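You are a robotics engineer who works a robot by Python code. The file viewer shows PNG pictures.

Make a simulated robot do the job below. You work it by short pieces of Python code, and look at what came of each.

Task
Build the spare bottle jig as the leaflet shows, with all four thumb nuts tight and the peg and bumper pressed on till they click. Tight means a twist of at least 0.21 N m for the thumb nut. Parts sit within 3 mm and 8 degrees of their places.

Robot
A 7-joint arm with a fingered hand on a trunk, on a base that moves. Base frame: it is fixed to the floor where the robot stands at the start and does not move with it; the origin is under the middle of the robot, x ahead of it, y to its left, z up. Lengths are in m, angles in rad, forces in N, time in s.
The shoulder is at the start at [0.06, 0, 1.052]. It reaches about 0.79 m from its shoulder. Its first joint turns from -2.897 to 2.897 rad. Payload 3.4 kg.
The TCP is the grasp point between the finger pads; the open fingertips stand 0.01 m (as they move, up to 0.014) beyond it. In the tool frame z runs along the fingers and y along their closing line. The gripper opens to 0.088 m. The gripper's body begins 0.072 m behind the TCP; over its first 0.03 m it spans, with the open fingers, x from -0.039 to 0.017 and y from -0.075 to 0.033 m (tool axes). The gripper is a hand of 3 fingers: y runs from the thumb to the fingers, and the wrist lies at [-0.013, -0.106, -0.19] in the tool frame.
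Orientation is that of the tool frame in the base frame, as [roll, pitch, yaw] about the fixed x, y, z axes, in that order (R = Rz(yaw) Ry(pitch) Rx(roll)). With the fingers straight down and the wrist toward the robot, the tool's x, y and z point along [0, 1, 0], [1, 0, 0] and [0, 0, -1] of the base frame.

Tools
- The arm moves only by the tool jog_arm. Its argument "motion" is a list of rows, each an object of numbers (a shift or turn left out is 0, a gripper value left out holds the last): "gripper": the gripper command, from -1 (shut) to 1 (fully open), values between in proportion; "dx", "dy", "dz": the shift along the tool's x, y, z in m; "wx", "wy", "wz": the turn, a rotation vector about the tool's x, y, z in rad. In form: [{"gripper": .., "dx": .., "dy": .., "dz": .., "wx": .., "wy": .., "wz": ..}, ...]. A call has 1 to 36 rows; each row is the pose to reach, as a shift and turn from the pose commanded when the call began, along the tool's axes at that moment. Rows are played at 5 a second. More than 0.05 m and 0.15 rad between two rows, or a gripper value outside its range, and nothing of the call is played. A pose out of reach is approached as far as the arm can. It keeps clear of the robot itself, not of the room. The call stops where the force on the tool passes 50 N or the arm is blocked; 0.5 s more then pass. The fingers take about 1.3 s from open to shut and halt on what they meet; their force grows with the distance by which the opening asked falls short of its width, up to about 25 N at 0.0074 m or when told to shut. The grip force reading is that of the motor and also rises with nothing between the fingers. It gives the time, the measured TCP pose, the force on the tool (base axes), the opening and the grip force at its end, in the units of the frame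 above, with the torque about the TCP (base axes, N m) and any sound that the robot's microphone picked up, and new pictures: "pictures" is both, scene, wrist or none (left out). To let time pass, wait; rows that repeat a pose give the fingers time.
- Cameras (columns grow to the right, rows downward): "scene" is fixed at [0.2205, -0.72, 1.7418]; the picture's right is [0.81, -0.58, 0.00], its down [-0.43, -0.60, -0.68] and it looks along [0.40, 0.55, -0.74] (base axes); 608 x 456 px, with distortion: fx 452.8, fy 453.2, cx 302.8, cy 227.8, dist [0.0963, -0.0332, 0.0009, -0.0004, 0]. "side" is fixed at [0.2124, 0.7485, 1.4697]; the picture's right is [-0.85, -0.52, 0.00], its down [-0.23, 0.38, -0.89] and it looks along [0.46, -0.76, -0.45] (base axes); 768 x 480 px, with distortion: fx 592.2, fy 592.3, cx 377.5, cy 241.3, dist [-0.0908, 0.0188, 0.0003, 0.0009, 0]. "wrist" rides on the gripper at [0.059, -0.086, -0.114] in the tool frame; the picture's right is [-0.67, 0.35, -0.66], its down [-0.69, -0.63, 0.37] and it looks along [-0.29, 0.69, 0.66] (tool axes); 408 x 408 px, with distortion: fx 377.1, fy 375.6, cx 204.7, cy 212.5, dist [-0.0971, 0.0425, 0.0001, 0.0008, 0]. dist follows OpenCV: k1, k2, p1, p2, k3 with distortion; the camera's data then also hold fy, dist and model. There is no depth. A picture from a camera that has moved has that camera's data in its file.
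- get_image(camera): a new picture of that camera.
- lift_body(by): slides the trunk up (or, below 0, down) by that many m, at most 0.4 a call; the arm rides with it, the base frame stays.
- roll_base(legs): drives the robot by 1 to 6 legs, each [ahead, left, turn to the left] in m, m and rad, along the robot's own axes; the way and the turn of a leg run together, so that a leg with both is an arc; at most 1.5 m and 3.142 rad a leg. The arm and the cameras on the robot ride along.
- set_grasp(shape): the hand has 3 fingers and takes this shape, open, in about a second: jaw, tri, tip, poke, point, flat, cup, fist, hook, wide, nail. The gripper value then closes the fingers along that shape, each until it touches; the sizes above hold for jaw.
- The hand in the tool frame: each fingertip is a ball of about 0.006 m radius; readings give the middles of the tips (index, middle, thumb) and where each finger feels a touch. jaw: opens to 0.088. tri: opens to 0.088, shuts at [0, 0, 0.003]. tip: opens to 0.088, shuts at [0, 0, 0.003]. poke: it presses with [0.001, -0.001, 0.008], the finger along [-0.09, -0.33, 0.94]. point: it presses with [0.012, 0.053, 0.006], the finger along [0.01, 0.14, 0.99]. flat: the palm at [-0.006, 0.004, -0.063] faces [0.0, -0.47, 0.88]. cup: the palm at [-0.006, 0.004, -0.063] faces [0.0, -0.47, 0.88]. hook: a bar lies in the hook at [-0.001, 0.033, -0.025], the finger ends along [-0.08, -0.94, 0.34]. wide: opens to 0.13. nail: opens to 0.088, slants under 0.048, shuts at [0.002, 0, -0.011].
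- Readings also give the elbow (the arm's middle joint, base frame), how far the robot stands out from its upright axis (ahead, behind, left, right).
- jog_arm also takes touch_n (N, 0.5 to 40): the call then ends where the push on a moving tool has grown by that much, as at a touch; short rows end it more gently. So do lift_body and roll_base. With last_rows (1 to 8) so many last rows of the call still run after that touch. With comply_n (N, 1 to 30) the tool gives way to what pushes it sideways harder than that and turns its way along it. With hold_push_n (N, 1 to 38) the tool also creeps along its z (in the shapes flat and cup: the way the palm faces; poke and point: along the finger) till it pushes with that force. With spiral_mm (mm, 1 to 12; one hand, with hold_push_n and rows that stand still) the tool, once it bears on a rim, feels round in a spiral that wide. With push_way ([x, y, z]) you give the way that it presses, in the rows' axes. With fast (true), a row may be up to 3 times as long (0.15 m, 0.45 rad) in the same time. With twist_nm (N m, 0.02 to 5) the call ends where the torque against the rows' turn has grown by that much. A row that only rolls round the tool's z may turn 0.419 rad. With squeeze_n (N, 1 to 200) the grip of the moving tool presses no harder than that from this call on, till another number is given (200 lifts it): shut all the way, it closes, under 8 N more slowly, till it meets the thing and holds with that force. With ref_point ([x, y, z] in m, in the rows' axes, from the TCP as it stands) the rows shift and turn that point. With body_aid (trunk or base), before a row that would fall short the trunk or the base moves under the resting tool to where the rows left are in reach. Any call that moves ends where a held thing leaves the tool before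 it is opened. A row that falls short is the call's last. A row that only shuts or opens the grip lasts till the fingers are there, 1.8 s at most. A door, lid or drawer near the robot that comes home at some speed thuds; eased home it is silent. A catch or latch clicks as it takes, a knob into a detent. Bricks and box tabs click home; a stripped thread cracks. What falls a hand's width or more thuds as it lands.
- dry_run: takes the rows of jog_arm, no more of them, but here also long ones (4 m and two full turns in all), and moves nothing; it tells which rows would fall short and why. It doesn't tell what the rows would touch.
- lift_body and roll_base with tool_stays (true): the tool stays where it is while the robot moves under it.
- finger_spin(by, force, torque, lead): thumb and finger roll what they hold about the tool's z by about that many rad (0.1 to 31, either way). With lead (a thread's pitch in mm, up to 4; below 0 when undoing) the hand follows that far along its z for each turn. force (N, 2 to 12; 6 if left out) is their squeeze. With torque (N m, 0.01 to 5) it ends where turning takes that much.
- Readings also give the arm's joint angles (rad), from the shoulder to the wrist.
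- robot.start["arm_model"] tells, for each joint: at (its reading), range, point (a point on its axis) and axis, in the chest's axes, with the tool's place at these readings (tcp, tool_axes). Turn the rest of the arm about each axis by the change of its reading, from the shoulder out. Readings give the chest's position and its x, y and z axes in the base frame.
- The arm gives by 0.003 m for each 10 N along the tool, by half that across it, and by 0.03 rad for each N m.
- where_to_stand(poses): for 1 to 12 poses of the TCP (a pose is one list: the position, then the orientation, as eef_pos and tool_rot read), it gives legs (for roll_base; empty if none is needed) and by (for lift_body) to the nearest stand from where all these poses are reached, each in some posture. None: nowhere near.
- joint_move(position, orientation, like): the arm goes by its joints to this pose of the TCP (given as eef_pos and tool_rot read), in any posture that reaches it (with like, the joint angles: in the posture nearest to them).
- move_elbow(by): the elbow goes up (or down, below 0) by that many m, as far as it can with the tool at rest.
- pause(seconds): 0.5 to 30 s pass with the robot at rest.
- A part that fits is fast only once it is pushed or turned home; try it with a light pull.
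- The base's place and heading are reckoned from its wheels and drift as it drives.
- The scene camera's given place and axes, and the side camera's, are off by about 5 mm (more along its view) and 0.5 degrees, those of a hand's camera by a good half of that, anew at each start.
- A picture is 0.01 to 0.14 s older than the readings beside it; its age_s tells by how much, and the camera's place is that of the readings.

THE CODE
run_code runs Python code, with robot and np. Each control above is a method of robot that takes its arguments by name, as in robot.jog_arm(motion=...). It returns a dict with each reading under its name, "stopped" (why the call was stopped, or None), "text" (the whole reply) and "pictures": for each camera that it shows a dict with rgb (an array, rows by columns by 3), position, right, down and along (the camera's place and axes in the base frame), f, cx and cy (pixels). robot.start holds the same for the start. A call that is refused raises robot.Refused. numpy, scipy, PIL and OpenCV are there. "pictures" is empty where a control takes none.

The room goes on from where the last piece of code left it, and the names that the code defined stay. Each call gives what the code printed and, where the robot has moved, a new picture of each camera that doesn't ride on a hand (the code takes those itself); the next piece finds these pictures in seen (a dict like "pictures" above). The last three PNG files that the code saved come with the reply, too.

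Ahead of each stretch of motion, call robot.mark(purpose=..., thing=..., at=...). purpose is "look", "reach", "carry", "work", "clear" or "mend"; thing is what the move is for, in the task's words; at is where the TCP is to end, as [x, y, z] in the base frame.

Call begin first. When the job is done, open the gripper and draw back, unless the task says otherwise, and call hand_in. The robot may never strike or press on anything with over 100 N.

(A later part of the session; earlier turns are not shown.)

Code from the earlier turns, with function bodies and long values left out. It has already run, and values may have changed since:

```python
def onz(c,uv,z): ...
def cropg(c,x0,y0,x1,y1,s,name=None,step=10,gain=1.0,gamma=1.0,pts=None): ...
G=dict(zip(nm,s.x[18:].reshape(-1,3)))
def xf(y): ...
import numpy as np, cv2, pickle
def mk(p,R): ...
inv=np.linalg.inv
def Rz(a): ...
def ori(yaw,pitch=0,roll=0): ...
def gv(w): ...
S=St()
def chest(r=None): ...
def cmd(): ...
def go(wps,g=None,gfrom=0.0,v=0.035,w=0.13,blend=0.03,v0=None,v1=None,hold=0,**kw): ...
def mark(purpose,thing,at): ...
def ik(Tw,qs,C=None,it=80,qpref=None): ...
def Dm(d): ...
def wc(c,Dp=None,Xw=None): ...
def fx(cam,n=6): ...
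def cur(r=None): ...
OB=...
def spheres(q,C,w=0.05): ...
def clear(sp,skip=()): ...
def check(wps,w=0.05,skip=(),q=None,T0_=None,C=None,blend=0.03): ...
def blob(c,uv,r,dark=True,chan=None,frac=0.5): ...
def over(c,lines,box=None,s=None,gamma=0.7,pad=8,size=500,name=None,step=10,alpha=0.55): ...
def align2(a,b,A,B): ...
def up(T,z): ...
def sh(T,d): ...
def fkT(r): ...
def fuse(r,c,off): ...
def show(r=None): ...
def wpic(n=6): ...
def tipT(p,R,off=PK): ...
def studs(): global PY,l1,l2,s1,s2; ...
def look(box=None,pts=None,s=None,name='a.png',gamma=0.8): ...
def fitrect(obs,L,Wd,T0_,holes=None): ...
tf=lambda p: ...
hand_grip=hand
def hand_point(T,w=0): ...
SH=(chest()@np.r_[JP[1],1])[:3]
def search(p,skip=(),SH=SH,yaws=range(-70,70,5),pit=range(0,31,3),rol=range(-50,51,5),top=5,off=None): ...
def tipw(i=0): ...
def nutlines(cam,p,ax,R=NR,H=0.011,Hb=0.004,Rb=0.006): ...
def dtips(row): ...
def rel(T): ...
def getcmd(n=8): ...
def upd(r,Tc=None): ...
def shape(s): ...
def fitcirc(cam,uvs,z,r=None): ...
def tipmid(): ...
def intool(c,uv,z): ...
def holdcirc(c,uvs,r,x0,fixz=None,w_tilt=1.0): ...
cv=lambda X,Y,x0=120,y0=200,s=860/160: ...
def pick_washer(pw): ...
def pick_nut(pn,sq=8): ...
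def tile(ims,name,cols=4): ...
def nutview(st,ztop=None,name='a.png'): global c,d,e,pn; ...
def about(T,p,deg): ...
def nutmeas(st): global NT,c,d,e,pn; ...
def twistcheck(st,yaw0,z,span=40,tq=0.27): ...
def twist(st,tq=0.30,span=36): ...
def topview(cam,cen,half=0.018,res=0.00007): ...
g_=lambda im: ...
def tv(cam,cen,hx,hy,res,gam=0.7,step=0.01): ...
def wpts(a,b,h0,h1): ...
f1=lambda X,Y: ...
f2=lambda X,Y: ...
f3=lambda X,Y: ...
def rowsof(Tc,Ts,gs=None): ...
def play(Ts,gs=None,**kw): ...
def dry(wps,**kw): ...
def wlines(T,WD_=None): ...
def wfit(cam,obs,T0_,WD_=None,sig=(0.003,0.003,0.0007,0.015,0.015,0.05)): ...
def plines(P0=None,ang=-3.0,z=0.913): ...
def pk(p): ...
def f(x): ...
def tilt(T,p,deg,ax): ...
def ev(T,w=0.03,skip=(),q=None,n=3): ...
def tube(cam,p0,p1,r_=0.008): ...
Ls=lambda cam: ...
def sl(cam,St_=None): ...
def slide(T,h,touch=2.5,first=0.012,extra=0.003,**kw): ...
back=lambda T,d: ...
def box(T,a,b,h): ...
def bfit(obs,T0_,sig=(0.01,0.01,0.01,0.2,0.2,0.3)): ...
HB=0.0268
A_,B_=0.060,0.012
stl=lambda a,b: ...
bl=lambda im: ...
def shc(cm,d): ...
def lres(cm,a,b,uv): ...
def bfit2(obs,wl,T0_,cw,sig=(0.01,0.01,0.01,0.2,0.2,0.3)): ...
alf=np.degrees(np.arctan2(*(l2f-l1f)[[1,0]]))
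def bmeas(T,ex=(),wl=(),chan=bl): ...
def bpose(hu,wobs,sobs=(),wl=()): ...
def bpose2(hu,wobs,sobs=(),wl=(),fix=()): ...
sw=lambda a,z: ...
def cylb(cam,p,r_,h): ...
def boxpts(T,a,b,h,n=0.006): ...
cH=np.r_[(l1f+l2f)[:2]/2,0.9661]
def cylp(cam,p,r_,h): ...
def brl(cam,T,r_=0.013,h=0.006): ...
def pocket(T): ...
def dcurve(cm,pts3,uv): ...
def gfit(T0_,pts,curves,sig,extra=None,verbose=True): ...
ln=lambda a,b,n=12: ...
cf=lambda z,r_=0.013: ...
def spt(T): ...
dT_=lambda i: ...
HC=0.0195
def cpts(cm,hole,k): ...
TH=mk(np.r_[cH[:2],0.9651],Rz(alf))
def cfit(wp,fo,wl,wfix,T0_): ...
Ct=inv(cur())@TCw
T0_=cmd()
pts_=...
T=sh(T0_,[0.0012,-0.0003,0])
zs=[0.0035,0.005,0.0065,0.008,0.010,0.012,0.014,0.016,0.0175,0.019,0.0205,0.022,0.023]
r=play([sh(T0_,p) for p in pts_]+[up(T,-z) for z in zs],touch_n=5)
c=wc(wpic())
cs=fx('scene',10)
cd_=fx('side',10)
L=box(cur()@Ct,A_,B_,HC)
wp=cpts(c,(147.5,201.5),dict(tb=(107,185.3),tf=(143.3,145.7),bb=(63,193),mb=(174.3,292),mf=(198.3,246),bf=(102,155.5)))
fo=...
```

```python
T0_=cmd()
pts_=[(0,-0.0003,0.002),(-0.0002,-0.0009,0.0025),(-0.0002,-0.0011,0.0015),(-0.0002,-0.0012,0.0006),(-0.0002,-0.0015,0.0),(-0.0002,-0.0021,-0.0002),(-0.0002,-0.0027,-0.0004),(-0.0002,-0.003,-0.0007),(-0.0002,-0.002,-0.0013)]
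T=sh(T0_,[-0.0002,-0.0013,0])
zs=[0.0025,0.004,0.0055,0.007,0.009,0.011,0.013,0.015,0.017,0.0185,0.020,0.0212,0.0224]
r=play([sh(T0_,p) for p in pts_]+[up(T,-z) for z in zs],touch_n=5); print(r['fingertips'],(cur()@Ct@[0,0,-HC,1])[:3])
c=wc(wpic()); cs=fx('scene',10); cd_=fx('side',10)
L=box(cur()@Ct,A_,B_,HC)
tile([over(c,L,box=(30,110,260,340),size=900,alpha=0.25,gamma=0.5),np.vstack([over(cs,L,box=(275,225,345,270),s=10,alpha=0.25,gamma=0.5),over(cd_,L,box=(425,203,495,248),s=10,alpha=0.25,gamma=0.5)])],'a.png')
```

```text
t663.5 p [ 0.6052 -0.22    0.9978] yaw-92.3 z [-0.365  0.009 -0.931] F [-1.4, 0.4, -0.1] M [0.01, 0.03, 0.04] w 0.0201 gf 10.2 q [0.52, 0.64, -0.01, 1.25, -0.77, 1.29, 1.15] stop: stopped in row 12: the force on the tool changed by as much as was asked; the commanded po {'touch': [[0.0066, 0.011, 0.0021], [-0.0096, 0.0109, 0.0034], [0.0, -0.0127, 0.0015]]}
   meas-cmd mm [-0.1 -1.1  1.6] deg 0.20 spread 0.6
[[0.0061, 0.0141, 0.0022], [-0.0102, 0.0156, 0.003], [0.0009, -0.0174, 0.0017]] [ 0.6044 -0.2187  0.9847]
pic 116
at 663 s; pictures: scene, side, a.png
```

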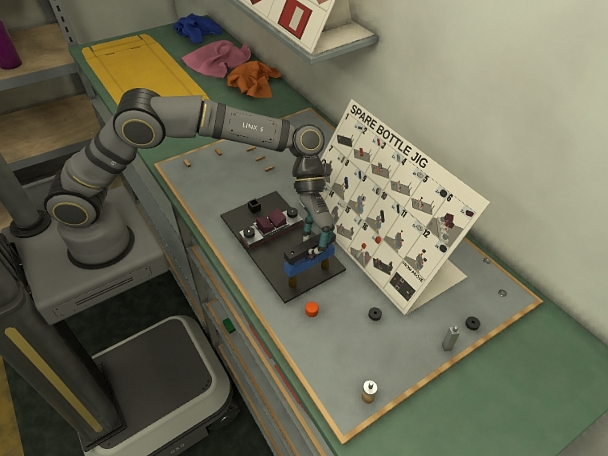

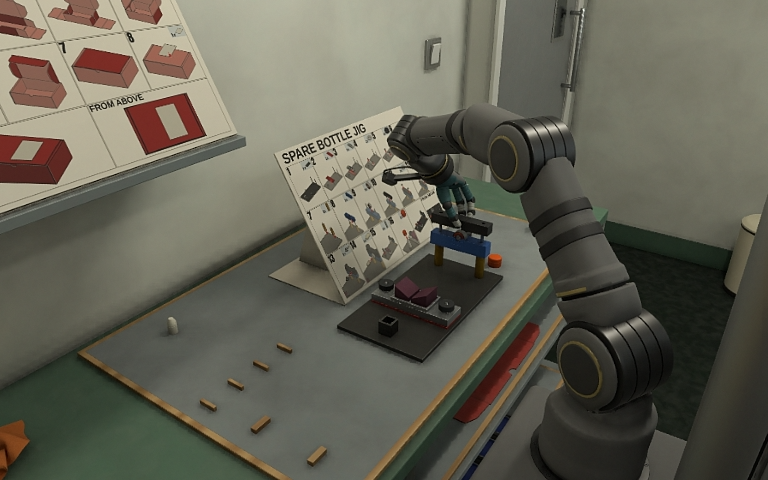

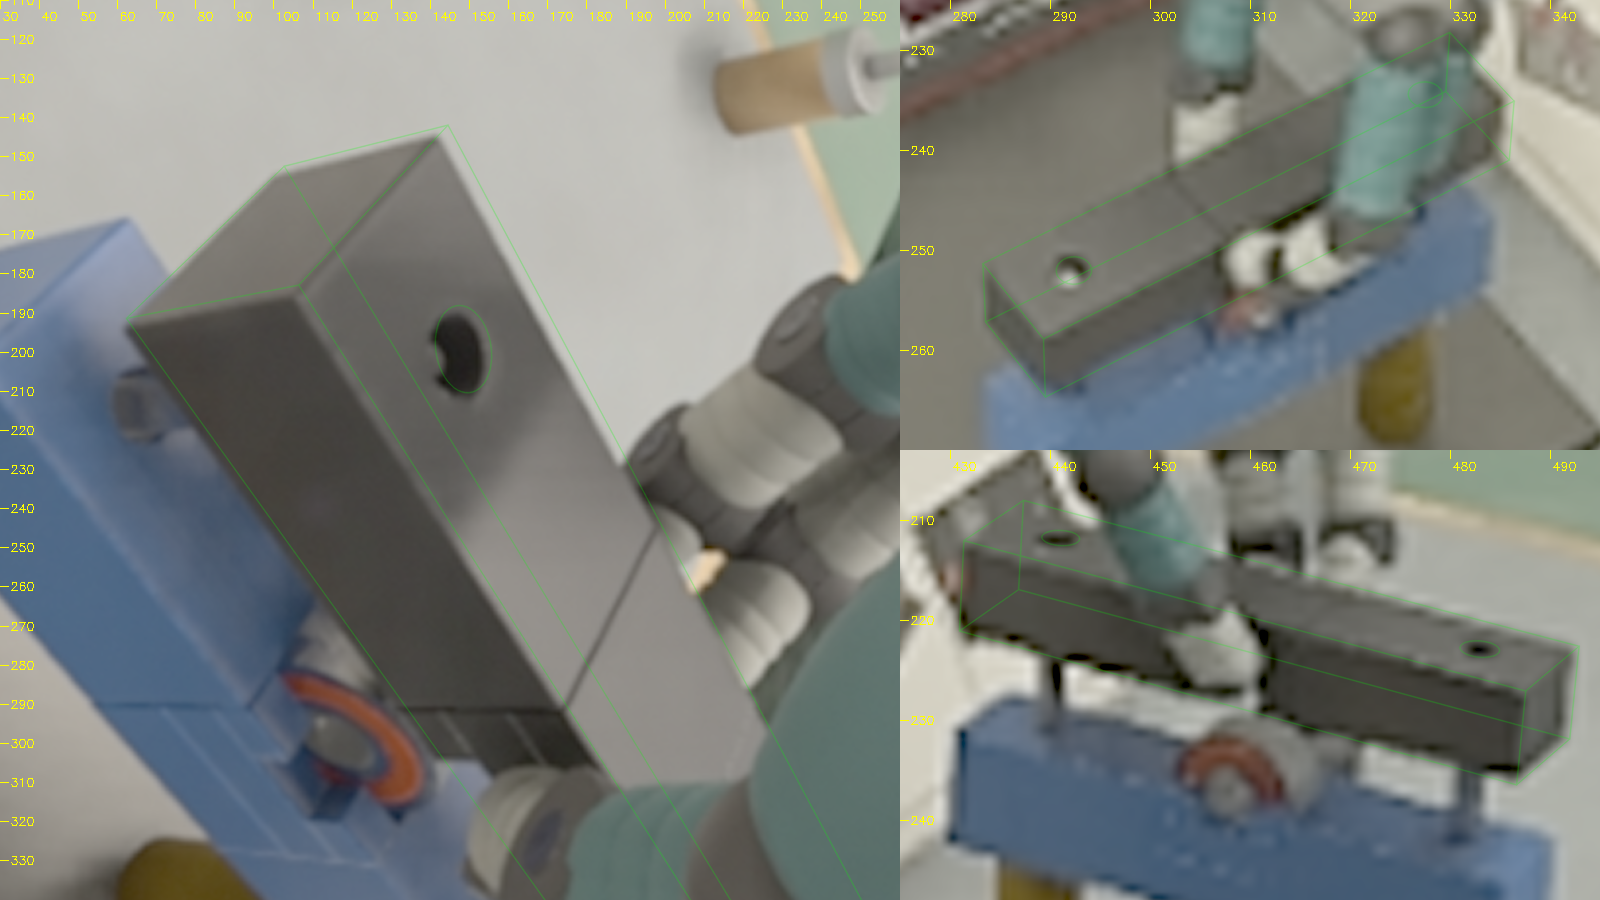

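```python
T0_=cmd()
pts_=[(-0.0005,0.0002,0),(-0.001,0.0003,-0.0002),(-0.0015,0.0004,-0.0003),(-0.002,0.0004,-0.0004),(-0.0025,0.0004,-0.0005),(-0.003,0.0004,-0.0006),(-0.0034,0.0004,-0.0007),(-0.0034,0.0004,-0.0009),(-0.002,0.0004,-0.0015)]
T=sh(T0_,[-0.0012,0.0004,0])
zs=[0.0027,0.004,0.0055,0.007,0.009,0.011,0.013,0.015,0.017,0.0185,0.020,0.0212,0.0224]
r=play([sh(T0_,p) for p in pts_]+[up(T,-z) for z in zs],touch_n=5); print(r['fingertips'],(cur()@Ct@[0,0,-HC,1])[:3])
c=wc(wpic()); cs=fx('scene',10); cd_=fx('side',10)
L=box(cur()@Ct,A_,B_,HC)
tile([over(c,L,box=(30,110,260,340),size=900,alpha=0.25,gamma=0.5),np.vstack([over(cs,L,box=(275,225,345,270),s=10,alpha=0.25,gamma=0.5),over(cd_,L,box=(425,203,495,248),s=10,alpha=0.25,gamma=0.5)])],'a.png')
```

```text
t668.7 p [ 0.6047 -0.2192  0.9777] yaw-92.2 z [-0.366  0.008 -0.931] F [-0.3, 0.2, 0.6] M [0.0, 0.01, 0.04] w 0.0197 gf 10.2 q [0.51, 0.65, -0.02, 1.28, -0.77, 1.25, 1.19] stop: stopped in row 22: the force on the tool changed by as much as was asked; the commanded po {'touch': [[0.0046, 0.0103, 0.0036], [-0.0094, 0.0102, 0.0032], [0.0, -0.014, 0.0013]]}
   meas-cmd mm [-0.1 -0.9  1.3] deg 0.28 spread 1.1
[[0.0047, 0.0131, 0.0031], [-0.0087, 0.0144, 0.0031], [-0.0007, -0.0171, 0.0024]] [ 0.6039 -0.218   0.9646]
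pic 117
at 669 s; pictures: scene, side, a.png
```

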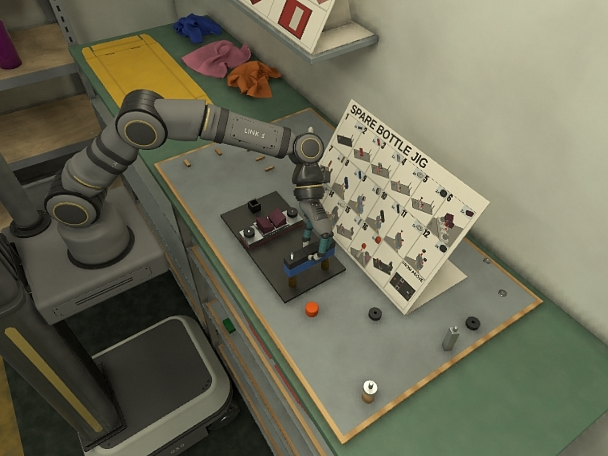

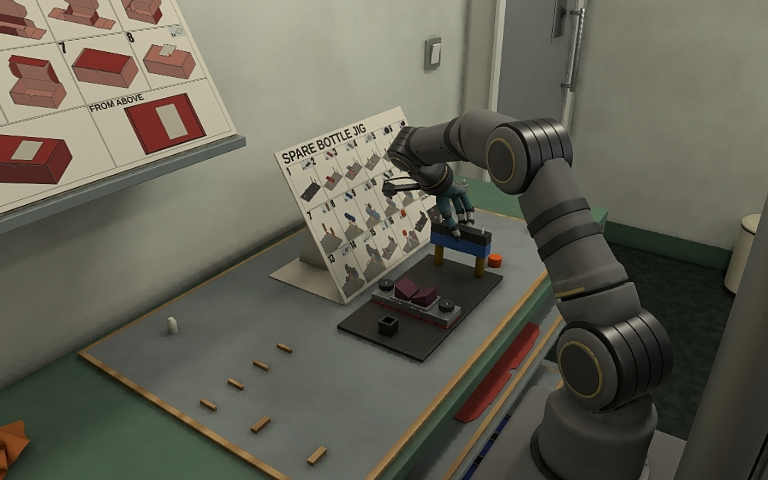

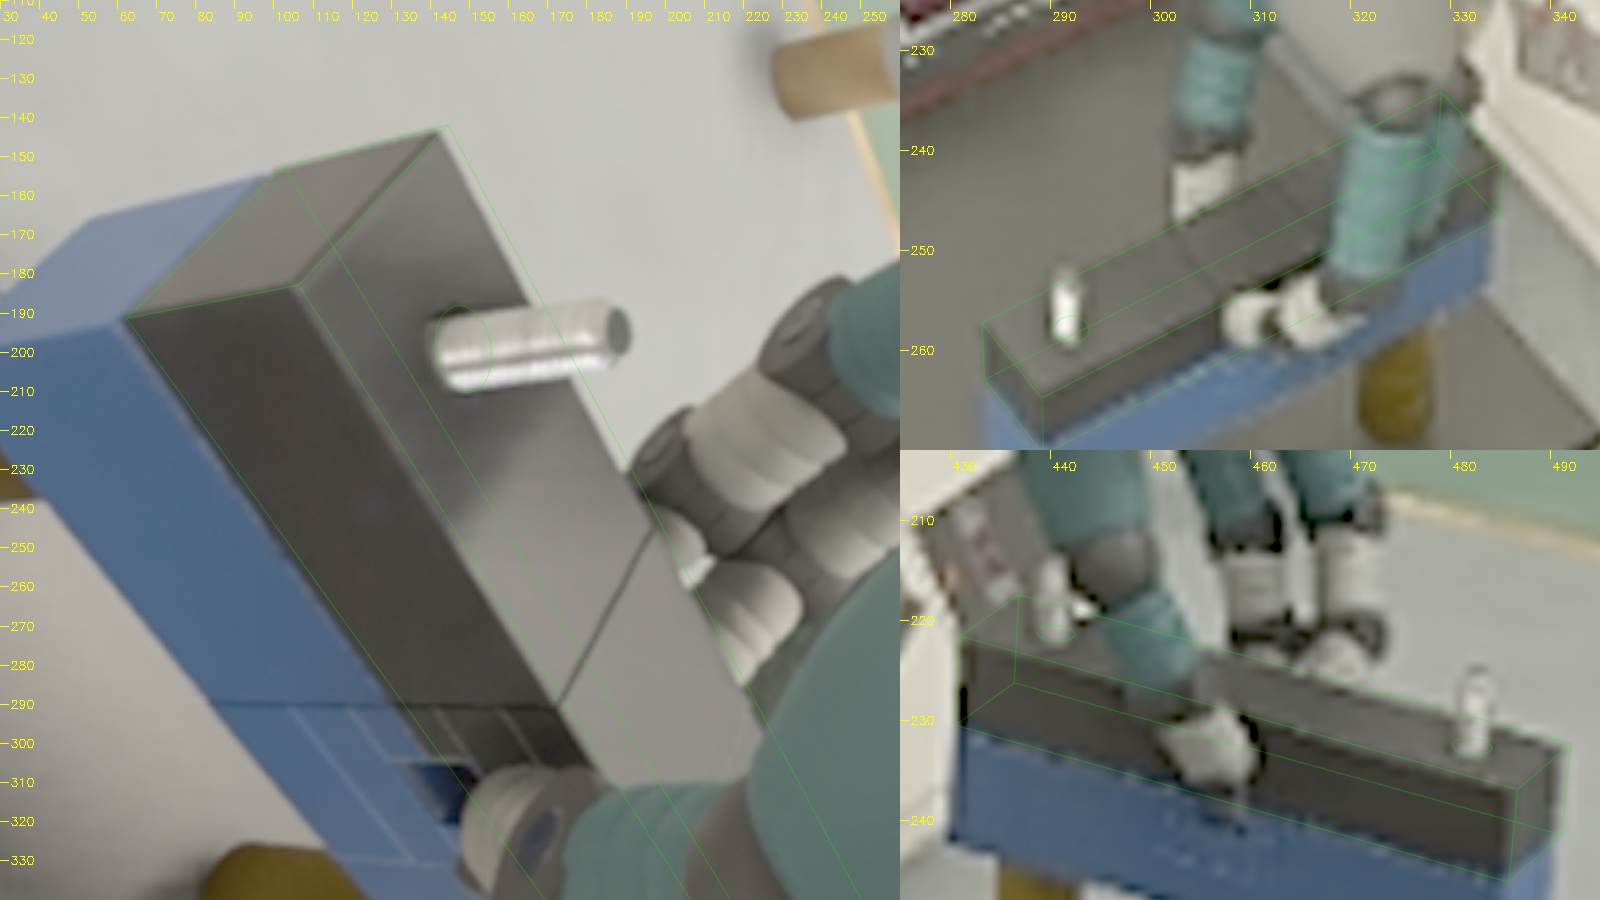

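```python
print(OB['prop'].min(0),OB['prop'].max(0),OB['post'].min(0),OB['post'].max(0),OB['spindle'].min(0),OB['spindle'].max(0))
OB['foot']=np.array([[x+0.0436*(y+0.0125),y,0.881] for x in np.arange(0.7435,0.9236,0.006) for y in np.arange(-0.4245,-0.01,0.006)])
OB['housing']=boxpts(mk(np.r_[cH[:2],0.9846],Rz(alf)),0.06,0.012,0.046)
def ring(p,r_,z): return np.array([[p[0]+r_*np.cos(a),p[1]+r_*np.sin(a),z] for a in np.linspace(0,2*np.pi,12,endpoint=False)]+[[p[0],p[1],z]])
OB['nutFR']=ring(G['nutFR'],0.013,0.893); OB['nutMR']=ring(G['nutMR'],0.013,0.893); OB['bump']=ring(G['bump'],0.012,0.898)
cropg(cs,380,230,560,380,6,'a.png',step=10,gamma=0.8)
hand=hand_point
wf1=np.array([0.9744,-0.4199,0.8835])
for ys in (-0.45,-0.52,-0.6):
    SH2=np.array([xf(ys)-0.2566+0.0595,ys,1.0515]); print('shoulder',SH2)
    search(wf1,SH=SH2,yaws=range(-10,70,5),pit=range(0,22,3),rol=range(-20,36,5),top=4)
```

```text
[ 0.7085 -0.3427  0.88  ] [ 0.9085 -0.0847  1.08  ] [ 0.7155 -0.53    0.88  ] [ 0.7395 -0.506   0.96  ] [ 0.5173 -0.513   0.88  ] [ 0.5413 -0.489   0.94  ]
shoulder [ 0.2283 -0.45    1.0515]
(0.007, 35, 15, -20, np.float64(0.561), [(0.007, 'table', 'thIP'), (0.014, 'leaf', 'cam'), (0.017, 'foot', 'thIP')])
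(0.006, 30, 18, -10, np.float64(0.565), [(0.006, 'table', 'mDIP'), (0.015, 'leaf', 'cam'), (0.015, 'post', 'fore')])
(0.006, 35, 18, -15, np.float64(0.566), [(0.006, 'table', 'thIP'), (0.013, 'post', 'fore'), (0.018, 'foot', 'thIP')])
(0.0055, 35, 12, -20, np.float64(0.566), [(0.01, 'table', 'thIP'), (0.011, 'leaf', 'cam'), (0.019, 'foot', 'thIP')])
shoulder [ 0.2252 -0.52    1.0515]
(0.007, 35, 15, -20, np.float64(0.561), [(0.007, 'table', 'thIP'), (0.014, 'leaf', 'cam'), (0.017, 'foot', 'thIP')])
(0.006, 30, 18, -10, np.float64(0.564), [(0.006, 'table', 'mDIP'), (0.014, 'post', 'fore'), (0.015, 'leaf', 'cam')])
(0.006, 35, 18, -15, np.float64(0.565), [(0.006, 'table', 'thIP'), (0.013, 'post', 'fore'), (0.018, 'foot', 'thIP')])
(np.float64(0.0053), 35, 12, -20, np.float64(0.567), [(0.01, 'table', 'thIP'), (0.011, 'leaf', 'cam'), (0.019, 'foot', 'thIP')])
shoulder [ 0.2217 -0.6     1.0515]
(0.005, 35, 18, -20, np.float64(0.567), [(0.005, 'table', 'thIP'), (0.01, 'post', 'fore'), (0.016, 'foot', 'thIP')])
(np.float64(0.0046), 30, 18, -15, np.float64(0.568), [(0.006, 'table', 'thIP'), (0.01, 'leaf', 'cam'), (0.013, 'post', 'fore')])
(0.004, 30, 18, -20, np.float64(0.564), [(0.005, 'table', 'thIP'), (0.008, 'leaf', 'cam'), (0.011, 'post', 'fore')])
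(0.003, 25, 18, -10, np.float64(0.569), [(0.006, 'leaf', 'cam'), (0.006, 'table', 'mDIP'), (0.014, 'post', 'fore')])
at 669 s; pictures: a.png
```

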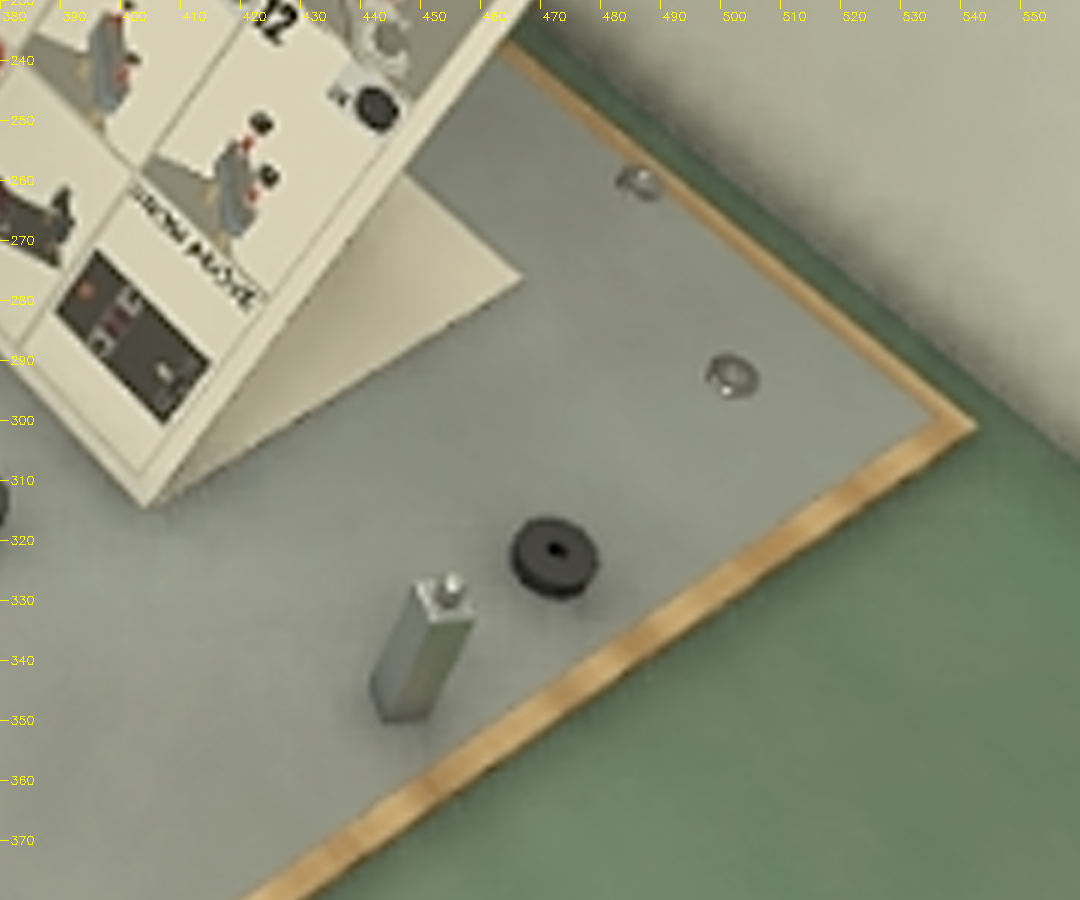

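```python
import inspect
np.set_printoptions(precision=4,suppress=True)
print({k:np.round(v,4).tolist() for k,v in G.items()})
print(S.Dp,S.stand,SH)
print(S.r['text'])
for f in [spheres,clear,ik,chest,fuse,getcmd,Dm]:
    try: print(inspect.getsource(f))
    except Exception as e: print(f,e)
import os; print(os.getcwd(), sorted(os.listdir('.'))[:100])
```

```text
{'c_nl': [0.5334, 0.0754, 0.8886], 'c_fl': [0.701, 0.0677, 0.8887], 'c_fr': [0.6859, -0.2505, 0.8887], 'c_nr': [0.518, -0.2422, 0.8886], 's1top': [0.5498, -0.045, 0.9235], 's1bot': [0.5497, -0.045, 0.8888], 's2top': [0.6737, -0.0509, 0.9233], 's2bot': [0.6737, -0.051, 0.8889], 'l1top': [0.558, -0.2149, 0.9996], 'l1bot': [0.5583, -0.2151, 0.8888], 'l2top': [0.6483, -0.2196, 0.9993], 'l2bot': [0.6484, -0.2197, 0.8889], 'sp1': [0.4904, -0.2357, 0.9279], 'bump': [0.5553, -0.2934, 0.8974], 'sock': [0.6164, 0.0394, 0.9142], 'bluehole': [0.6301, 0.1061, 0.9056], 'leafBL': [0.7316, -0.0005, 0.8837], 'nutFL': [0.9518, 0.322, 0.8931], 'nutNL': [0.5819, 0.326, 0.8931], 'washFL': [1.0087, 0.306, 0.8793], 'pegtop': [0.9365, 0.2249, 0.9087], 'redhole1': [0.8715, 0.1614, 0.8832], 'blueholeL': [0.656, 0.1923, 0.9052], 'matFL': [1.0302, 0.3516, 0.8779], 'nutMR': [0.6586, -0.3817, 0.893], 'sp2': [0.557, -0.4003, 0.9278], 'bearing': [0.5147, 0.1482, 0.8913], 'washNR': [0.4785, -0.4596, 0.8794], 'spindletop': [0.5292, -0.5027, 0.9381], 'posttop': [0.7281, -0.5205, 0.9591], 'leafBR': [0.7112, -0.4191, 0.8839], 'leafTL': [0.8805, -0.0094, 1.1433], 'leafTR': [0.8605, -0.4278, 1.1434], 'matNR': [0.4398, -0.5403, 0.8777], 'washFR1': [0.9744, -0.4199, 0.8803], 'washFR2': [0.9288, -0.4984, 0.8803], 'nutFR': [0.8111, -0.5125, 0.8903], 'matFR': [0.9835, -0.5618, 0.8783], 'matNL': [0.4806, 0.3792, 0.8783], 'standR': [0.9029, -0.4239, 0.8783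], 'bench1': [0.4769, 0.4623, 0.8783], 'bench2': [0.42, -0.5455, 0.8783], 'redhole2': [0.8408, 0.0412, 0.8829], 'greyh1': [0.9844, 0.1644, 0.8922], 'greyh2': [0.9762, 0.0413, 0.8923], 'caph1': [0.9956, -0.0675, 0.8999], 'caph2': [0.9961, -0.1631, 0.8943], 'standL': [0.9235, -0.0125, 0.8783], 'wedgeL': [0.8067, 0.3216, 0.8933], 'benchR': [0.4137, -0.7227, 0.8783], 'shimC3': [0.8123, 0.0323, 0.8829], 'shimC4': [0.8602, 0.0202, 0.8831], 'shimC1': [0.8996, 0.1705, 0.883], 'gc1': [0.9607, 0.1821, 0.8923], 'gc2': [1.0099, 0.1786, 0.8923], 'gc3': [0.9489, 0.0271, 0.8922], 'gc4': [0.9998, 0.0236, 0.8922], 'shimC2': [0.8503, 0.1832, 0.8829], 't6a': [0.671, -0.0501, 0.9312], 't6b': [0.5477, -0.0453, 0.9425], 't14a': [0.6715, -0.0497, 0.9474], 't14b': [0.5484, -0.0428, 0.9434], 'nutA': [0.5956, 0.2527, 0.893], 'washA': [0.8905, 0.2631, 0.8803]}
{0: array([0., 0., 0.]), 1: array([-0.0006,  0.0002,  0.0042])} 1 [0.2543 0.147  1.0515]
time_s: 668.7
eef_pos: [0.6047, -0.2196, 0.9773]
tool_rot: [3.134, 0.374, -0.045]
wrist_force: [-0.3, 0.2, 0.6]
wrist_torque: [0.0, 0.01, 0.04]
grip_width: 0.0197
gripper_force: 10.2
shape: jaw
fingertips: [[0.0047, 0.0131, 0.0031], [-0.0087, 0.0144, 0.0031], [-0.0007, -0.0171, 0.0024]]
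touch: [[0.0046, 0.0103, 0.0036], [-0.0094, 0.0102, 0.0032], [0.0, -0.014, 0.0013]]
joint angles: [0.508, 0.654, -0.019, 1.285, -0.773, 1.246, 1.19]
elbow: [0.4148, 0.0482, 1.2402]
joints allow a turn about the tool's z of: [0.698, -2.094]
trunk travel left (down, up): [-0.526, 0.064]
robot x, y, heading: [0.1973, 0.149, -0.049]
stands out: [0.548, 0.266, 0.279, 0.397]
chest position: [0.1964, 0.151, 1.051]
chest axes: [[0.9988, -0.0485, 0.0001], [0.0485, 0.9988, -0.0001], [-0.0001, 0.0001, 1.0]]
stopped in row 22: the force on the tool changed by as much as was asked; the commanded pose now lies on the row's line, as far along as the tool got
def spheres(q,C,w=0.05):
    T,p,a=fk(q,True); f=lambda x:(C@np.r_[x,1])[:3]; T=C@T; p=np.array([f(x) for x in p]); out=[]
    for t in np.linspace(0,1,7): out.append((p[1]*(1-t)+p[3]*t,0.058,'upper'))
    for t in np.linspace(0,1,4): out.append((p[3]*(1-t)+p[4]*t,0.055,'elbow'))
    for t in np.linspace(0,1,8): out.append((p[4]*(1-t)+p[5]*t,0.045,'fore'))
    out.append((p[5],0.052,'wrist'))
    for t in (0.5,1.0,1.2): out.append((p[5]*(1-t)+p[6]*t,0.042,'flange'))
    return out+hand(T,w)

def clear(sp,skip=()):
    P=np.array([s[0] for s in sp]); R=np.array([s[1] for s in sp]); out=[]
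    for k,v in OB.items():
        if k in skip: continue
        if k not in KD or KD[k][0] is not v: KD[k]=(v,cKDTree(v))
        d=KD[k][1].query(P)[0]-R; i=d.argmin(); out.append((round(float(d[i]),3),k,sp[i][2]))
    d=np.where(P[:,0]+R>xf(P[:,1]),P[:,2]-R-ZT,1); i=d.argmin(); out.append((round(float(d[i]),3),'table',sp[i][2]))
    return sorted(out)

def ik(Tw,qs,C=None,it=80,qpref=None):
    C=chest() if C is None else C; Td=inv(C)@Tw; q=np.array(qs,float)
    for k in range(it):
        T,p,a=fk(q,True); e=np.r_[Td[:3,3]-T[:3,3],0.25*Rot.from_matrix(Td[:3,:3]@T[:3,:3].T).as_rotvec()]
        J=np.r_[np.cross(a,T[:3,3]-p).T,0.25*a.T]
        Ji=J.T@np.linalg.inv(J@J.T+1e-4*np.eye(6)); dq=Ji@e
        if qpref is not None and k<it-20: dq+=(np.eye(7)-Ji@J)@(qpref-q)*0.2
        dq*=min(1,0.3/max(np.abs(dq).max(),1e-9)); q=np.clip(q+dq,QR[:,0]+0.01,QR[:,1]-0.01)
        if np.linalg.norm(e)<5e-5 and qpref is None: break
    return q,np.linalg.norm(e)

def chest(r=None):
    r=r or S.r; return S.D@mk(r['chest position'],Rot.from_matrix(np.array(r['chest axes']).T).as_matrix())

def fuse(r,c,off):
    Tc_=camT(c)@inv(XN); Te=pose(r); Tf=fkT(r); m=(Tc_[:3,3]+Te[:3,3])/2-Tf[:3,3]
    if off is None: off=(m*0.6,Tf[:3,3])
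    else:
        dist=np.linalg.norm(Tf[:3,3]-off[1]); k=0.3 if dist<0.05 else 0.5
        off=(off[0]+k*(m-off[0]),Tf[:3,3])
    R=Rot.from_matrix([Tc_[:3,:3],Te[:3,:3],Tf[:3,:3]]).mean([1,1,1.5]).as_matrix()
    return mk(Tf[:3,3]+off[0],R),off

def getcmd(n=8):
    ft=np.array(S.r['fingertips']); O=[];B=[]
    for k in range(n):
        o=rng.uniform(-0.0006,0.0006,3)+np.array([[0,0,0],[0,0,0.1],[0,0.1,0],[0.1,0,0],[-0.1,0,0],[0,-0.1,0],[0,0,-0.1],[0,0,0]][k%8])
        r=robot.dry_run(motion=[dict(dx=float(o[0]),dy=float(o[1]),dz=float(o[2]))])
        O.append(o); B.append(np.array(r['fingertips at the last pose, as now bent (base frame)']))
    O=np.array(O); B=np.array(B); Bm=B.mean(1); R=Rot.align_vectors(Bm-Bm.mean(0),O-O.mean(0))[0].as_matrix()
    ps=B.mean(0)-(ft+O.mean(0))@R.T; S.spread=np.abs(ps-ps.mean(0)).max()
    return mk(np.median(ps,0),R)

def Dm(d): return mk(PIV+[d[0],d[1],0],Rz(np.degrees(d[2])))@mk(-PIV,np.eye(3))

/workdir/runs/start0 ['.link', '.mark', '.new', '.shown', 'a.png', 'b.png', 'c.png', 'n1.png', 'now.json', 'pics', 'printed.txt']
at 669 s; pictures: none, as the robot has not moved
```

```python
d=fx('side'); e=fx('scene')
cropg(e,0,0,608,456,2.0,'a.png',step=40,gamma=0.8); cropg(d,0,0,768,480,1.8,'b.png',step=40,gamma=0.8)
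print(os.listdir('pics')[:20])
```

```text
['024_wrist.json', '1297_scene.json', '1321_wrist.png', '485_wrist.png', '3137_wrist.png', '424_side.png', '1404_wrist.json', '115_wrist.png', '3355_wrist.png', '1680_side.png', '289_wrist.png', '136_wrist.png', '898_wrist.json', '1949_scene.png', '2713_wrist.json', '001_scene.png', '2726_scene.json', '643_side.png', '103_wrist.json', '2626_side.json']
at 669 s; pictures: a.png, b.png
```

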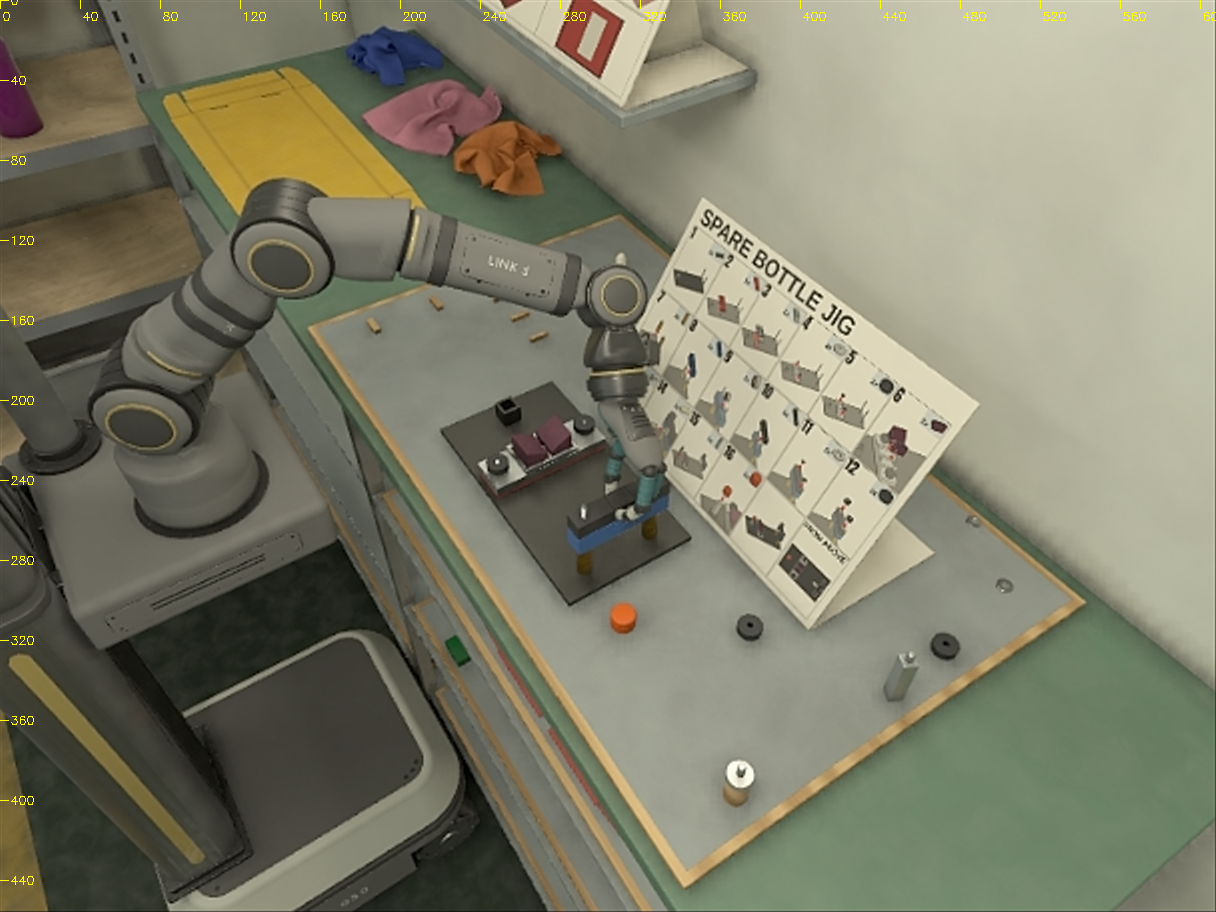

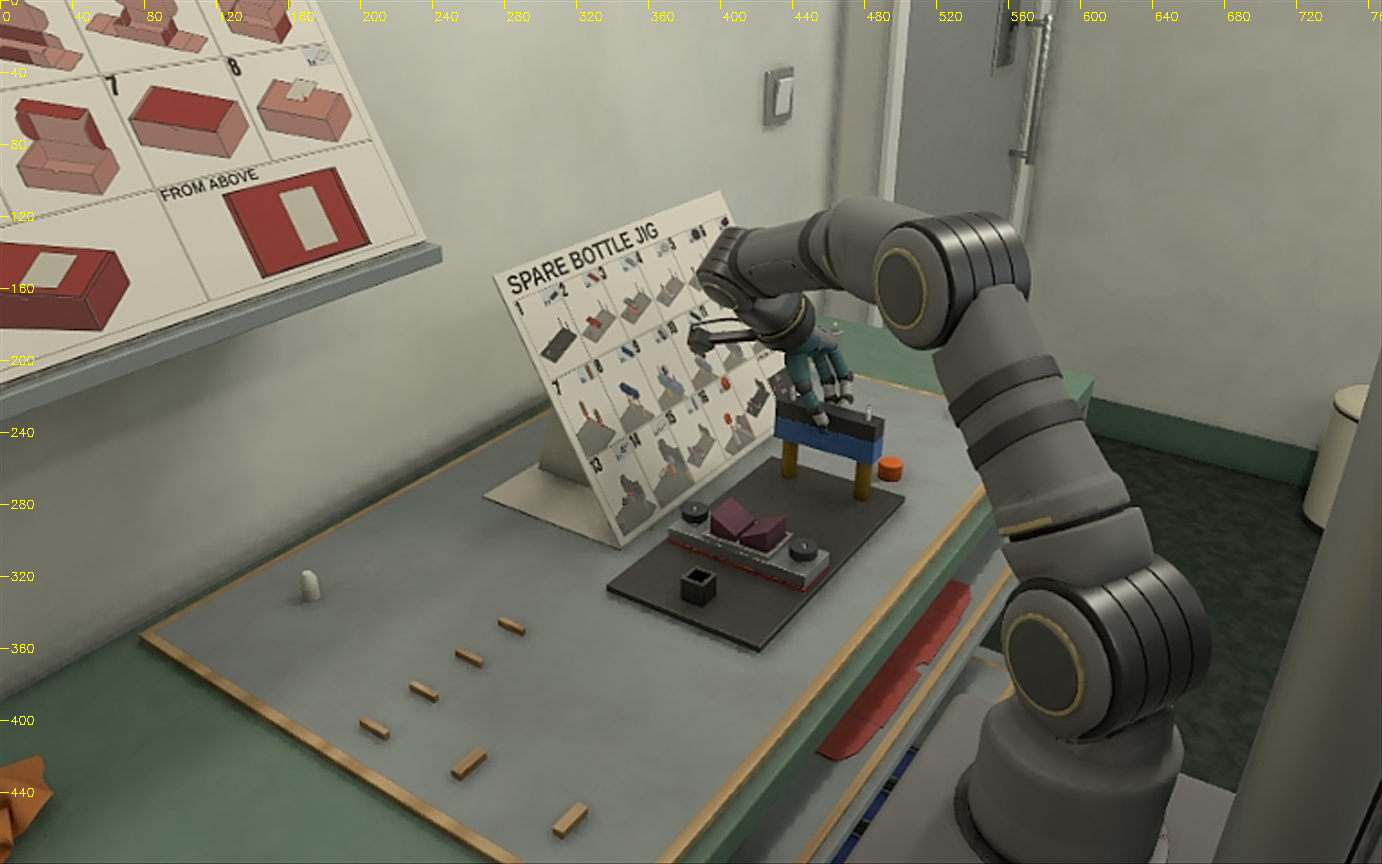

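```python
cropg(e,100,200,360,456,4.0,'a.png',step=20,gamma=0.6)
cropg(d,420,280,768,480,4.0,'b.png',step=20,gamma=0.6)
for l in S.log[:12]:
    print({k:l[k] for k in l if k in('time_s','stands out','robot x, y, heading','stopped','eef_pos')})
print(robot.start.keys())
```

```text
{'stopped': None, 'time_s': 1.9, 'eef_pos': [0.5457, -0.1007, 1.1062], 'robot x, y, heading': [0.1974, 0.1491, -0.049], 'stands out': [0.424, 0.266, 0.279, 0.296]}
{'stopped': None, 'time_s': 2.8, 'eef_pos': [0.5461, -0.1004, 1.1061], 'robot x, y, heading': [0.1973, 0.149, -0.049], 'stands out': [0.418, 0.266, 0.279, 0.295]}
{'stopped': None, 'time_s': 6.3, 'eef_pos': [0.8551, 0.1006, 0.9264], 'robot x, y, heading': [0.1973, 0.149, -0.049], 'stands out': [0.719, 0.266, 0.279, 0.273]}
{'stopped': "stopped in row 15: the force on the tool changed by as much as was asked; the commanded pose now lies on the row's line, as far along as the tool got", 'time_s': 10.5, 'eef_pos': [0.8584, 0.1029, 0.8797], 'robot x, y, heading': [0.1973, 0.149, -0.049], 'stands out': [0.723, 0.266, 0.279, 0.273]}
{'stopped': None, 'time_s': 11.9, 'eef_pos': [0.8557, 0.1028, 0.8778], 'robot x, y, heading': [0.1973, 0.149, -0.049], 'stands out': [0.72, 0.266, 0.279, 0.273]}
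{'stopped': None, 'time_s': 13.6, 'eef_pos': [0.8575, 0.1033, 0.8777], 'robot x, y, heading': [0.1973, 0.149, -0.049], 'stands out': [0.721, 0.266, 0.279, 0.273]}
{'stopped': None, 'time_s': 15.0, 'eef_pos': [0.8559, 0.1026, 0.9057], 'robot x, y, heading': [0.1973, 0.149, -0.049], 'stands out': [0.72, 0.266, 0.279, 0.273]}
{'stopped': None, 'time_s': 19.3, 'eef_pos': [0.6112, -0.0487, 0.9305], 'robot x, y, heading': [0.1973, 0.149, -0.049], 'stands out': [0.502, 0.266, 0.279, 0.273]}
{'stopped': "stopped in row 11: the force on the tool changed by as much as was asked; the commanded pose now lies on the row's line, as far along as the tool got", 'time_s': 22.0, 'eef_pos': [0.6136, -0.0466, 0.922], 'robot x, y, heading': [0.1973, 0.149, -0.049], 'stands out': [0.494, 0.266, 0.279, 0.273]}
{'stopped': None, 'time_s': 24.9, 'eef_pos': [0.615, -0.0476, 0.8937], 'robot x, y, heading': [0.1973, 0.149, -0.049], 'stands out': [0.494, 0.266, 0.279, 0.273]}
{'stopped': "stopped in row 5: the force on the tool changed by as much as was asked; the commanded pose now lies on the row's line, as far along as the tool got", 'time_s': 26.4, 'eef_pos': [0.6132, -0.0467, 0.8875], 'robot x, y, heading': [0.1973, 0.149, -0.049], 'stands out': [0.494, 0.266, 0.279, 0.273]}
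{'stopped': None, 'time_s': 28.2, 'eef_pos': [0.6135, -0.0509, 0.8935], 'robot x, y, heading': [0.1973, 0.1489, -0.049], 'stands out': [0.494, 0.266, 0.279, 0.273]}
dict_keys(['stopped', 'text', 'time_s', 'eef_pos', 'tool_rot', 'wrist_force', 'wrist_torque', 'grip_width', 'gripper_force', 'shape', 'fingertips', 'joint angles', 'elbow', 'trunk travel left (down, up)', 'robot x, y, heading', 'stands out', 'chest position', 'chest axes', 'pictures', 'arm_model'])
at 669 s; pictures: a.png, b.png
```

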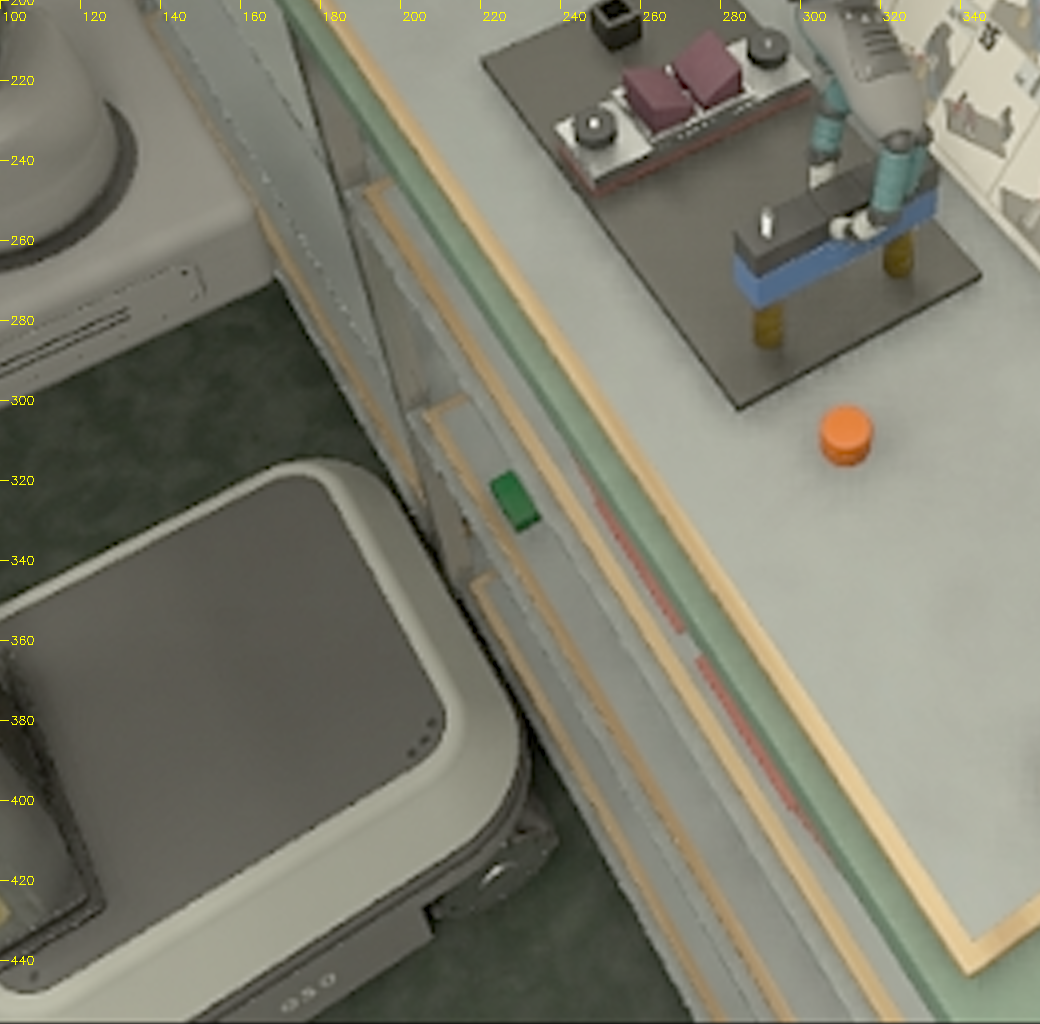

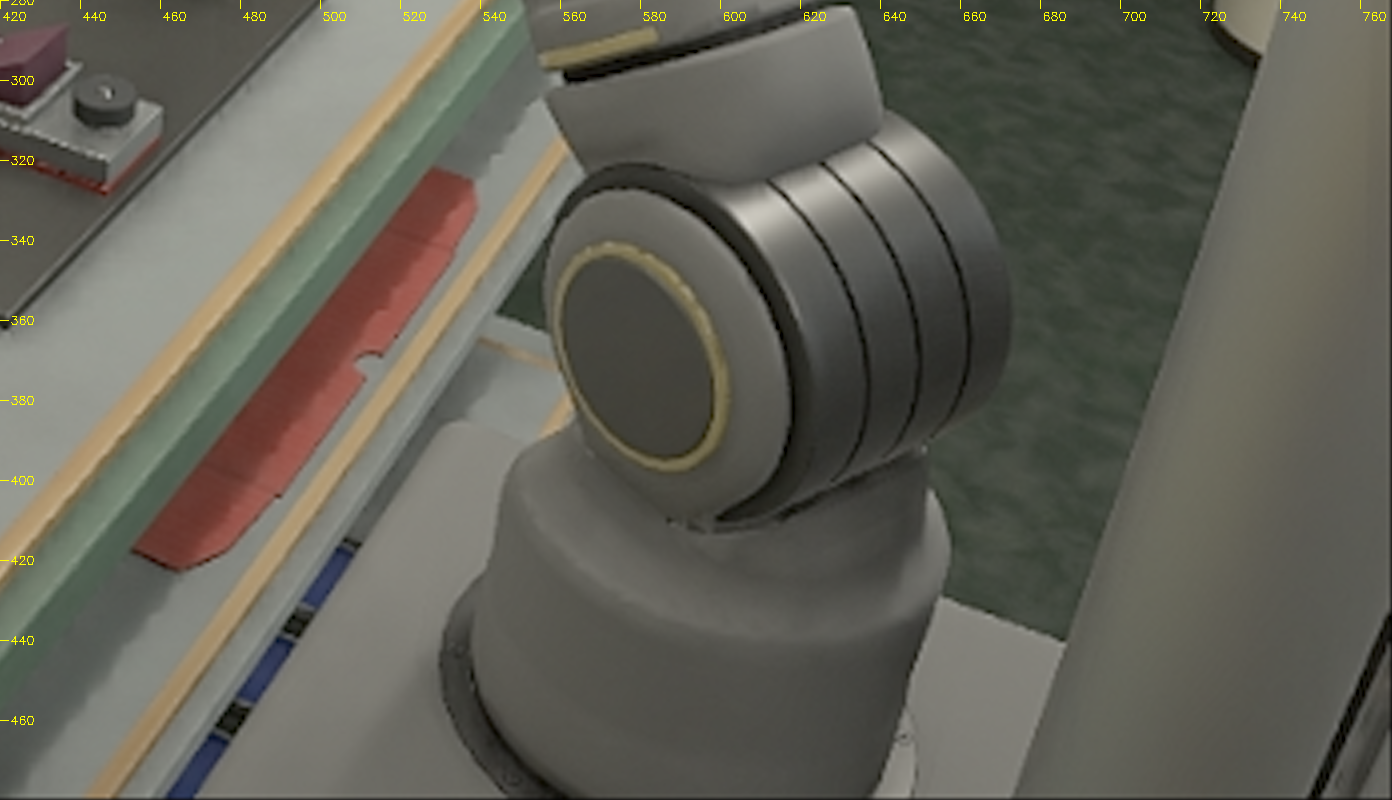

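```python
B=mk([0.1964,0.150,0],Rz(-2.57)); Bi=inv(B)
def rel(uv,z): return (Bi@np.r_[onz(e,np.array(uv,float),z),1])[:3].round(3)
for z in (0.15,0.2,0.25,0.3,0.35):
    print(z,'front',rel((200,331),z),rel((224,373),z),'right',rel((200,418),z),rel((165,440),z),'left',rel((160,320),z),rel((110,346),z))
for z in (0.03,0.06,0.1,0.15,0.2): print('shelf0',z,rel((218,357),z),rel((272,455),z))
for z in (0.3,0.35,0.4,0.45): print('shelf1',z,rel((202,305),z),rel((288,455),z))
for z in (0.55,0.6,0.65,0.7): print('shelf2',z,rel((186,250),z),rel((314,455),z))
for z in (0.6,0.65,0.7,0.75): print('carriage',z,rel((163,250),z),rel((140,215),z),rel((100,290),z))
print(rel((178,200),0.878),rel((335,452),0.878))
```

```text
0.15 front [0.234 0.112 0.15 ] [ 0.235 -0.093  0.15 ] right [ 0.098 -0.19   0.15 ] [-0.024 -0.189  0.15 ] left [0.124 0.244 0.15 ] [-0.07   0.242  0.15 ]
0.2 front [0.228 0.081 0.2  ] [ 0.229 -0.118  0.2  ] right [ 0.097 -0.211  0.2  ] [-0.021 -0.21   0.2  ] left [0.122 0.209 0.2  ] [-0.066  0.207  0.2  ]
0.25 front [0.223 0.05  0.25 ] [ 0.224 -0.142  0.25 ] right [ 0.096 -0.232  0.25 ] [-0.019 -0.231  0.25 ] left [0.12  0.174 0.25 ] [-0.061  0.173  0.25 ]
0.3 front [0.218 0.019 0.3  ] [ 0.219 -0.166  0.3  ] right [ 0.095 -0.253  0.3  ] [-0.016 -0.253  0.3  ] left [0.118 0.14  0.3  ] [-0.057  0.138  0.3  ]
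0.35 front [ 0.212 -0.011  0.35 ] [ 0.213 -0.19   0.35 ] right [ 0.093 -0.274  0.35 ] [-0.013 -0.274  0.35 ] left [0.116 0.105 0.35 ] [-0.053  0.103  0.35 ]
shelf0 0.03 [0.258 0.038 0.03 ] [ 0.255 -0.39   0.03 ]
shelf0 0.06 [0.254 0.022 0.06 ] [ 0.252 -0.398  0.06 ]
shelf0 0.1 [0.25  0.001 0.1  ] [ 0.247 -0.409  0.1  ]
shelf0 0.15 [ 0.244 -0.025  0.15 ] [ 0.242 -0.423  0.15 ]
shelf0 0.2 [ 0.238 -0.052  0.2  ] [ 0.236 -0.437  0.2  ]
shelf1 0.3 [0.269 0.114 0.3  ] [ 0.263 -0.49   0.3  ]
shelf1 0.35 [0.261 0.08  0.35 ] [ 0.256 -0.503  0.35 ]
shelf1 0.4 [0.254 0.046 0.4  ] [ 0.249 -0.516  0.4  ]
shelf1 0.45 [0.247 0.012 0.45 ] [ 0.243 -0.529  0.45 ]
shelf2 0.55 [0.28  0.173 0.55 ] [ 0.281 -0.59   0.55 ]
shelf2 0.6 [0.271 0.13  0.6  ] [ 0.271 -0.601  0.6  ]
shelf2 0.65 [0.262 0.086 0.65 ] [ 0.262 -0.613  0.65 ]
shelf2 0.7 [0.253 0.042 0.7  ] [ 0.253 -0.624  0.7  ]
carriage 0.6 [0.21 0.17 0.6 ] [0.205 0.361 0.6  ] [-0.     0.126  0.6  ]
carriage 0.65 [0.204 0.125 0.65 ] [0.199 0.308 0.65 ] [0.002 0.082 0.65 ]
carriage 0.7 [0.197 0.079 0.7  ] [0.192 0.254 0.7  ] [0.005 0.039 0.7  ]
carriage 0.75 [0.191 0.034 0.75 ] [0.186 0.2   0.75 ] [ 0.008 -0.005  0.75 ]
[0.274 0.062 0.878] [ 0.254 -0.681  0.878]
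at 669 s; pictures: none, as the robot has not moved
```

```python
hand=hand_grip
T0=cmd(); T1=back(T0,0.022); T2=mk([0.610,-0.215,1.05],ori(-80,0,-8))
check([T1,T2],0.04,skip=('housing',))
mark('clear','cap',T2)
r=play([T0]*2,[gv(0.040)]*2,squeeze_n=10)
r=go([T1,T2],v=0.025,v0=0.008)
d=fx('side'); e=fx('scene')
tile([cropg(d,400,180,520,300,6,None,step=20,gamma=0.7),cropg(e,255,205,375,325,6,None,step=20,gamma=0.7)],'a.png')
```

```text
rows 6 ikerr 0.6910 q [ 1.45  2.05 -0.12  0.13 -1.84 -0.69  0.33] [(0.017, 'shelf', 'cam', 4), (0.057, 'leaf', 'knuckle', 2), (0.093, 'table', 'cam', 2), (0.113, 'prop', 'finger', 2)]
t670.3 p [ 0.7754 -0.3444  1.4045] yaw-129.1 z [-0.422  0.16  -0.893] F [-0.1, 0.3, 1.1] M [0.0, 0.01, 0.0] w 0.0393 gf 0.1 q [0.51, 0.65, -0.02, 1.29, -0.77, 1.24, 1.19] stop: - {'mean force': [0.05, -0.18, 0.41]}
   meas-cmd mm [ 170.  -126.8  428.1] deg 38.22 spread 0.7
t672.6 p [ 0.6149 -0.2605  1.2913] yaw-117.8 z [-0.228  0.11  -0.967] F [-0.3, -0.4, 0.2] M [-0.01, 0.02, 0.01] w 0.0393 gf 0.0 q [0.62, 0.36, 0.04, 1.46, -0.65, 1.0, 1.0] stop: - {}
   meas-cmd mm [  4.7 -45.5 241.3] deg 38.45 spread 0.7
at 673 s; pictures: scene, side, a.png
```

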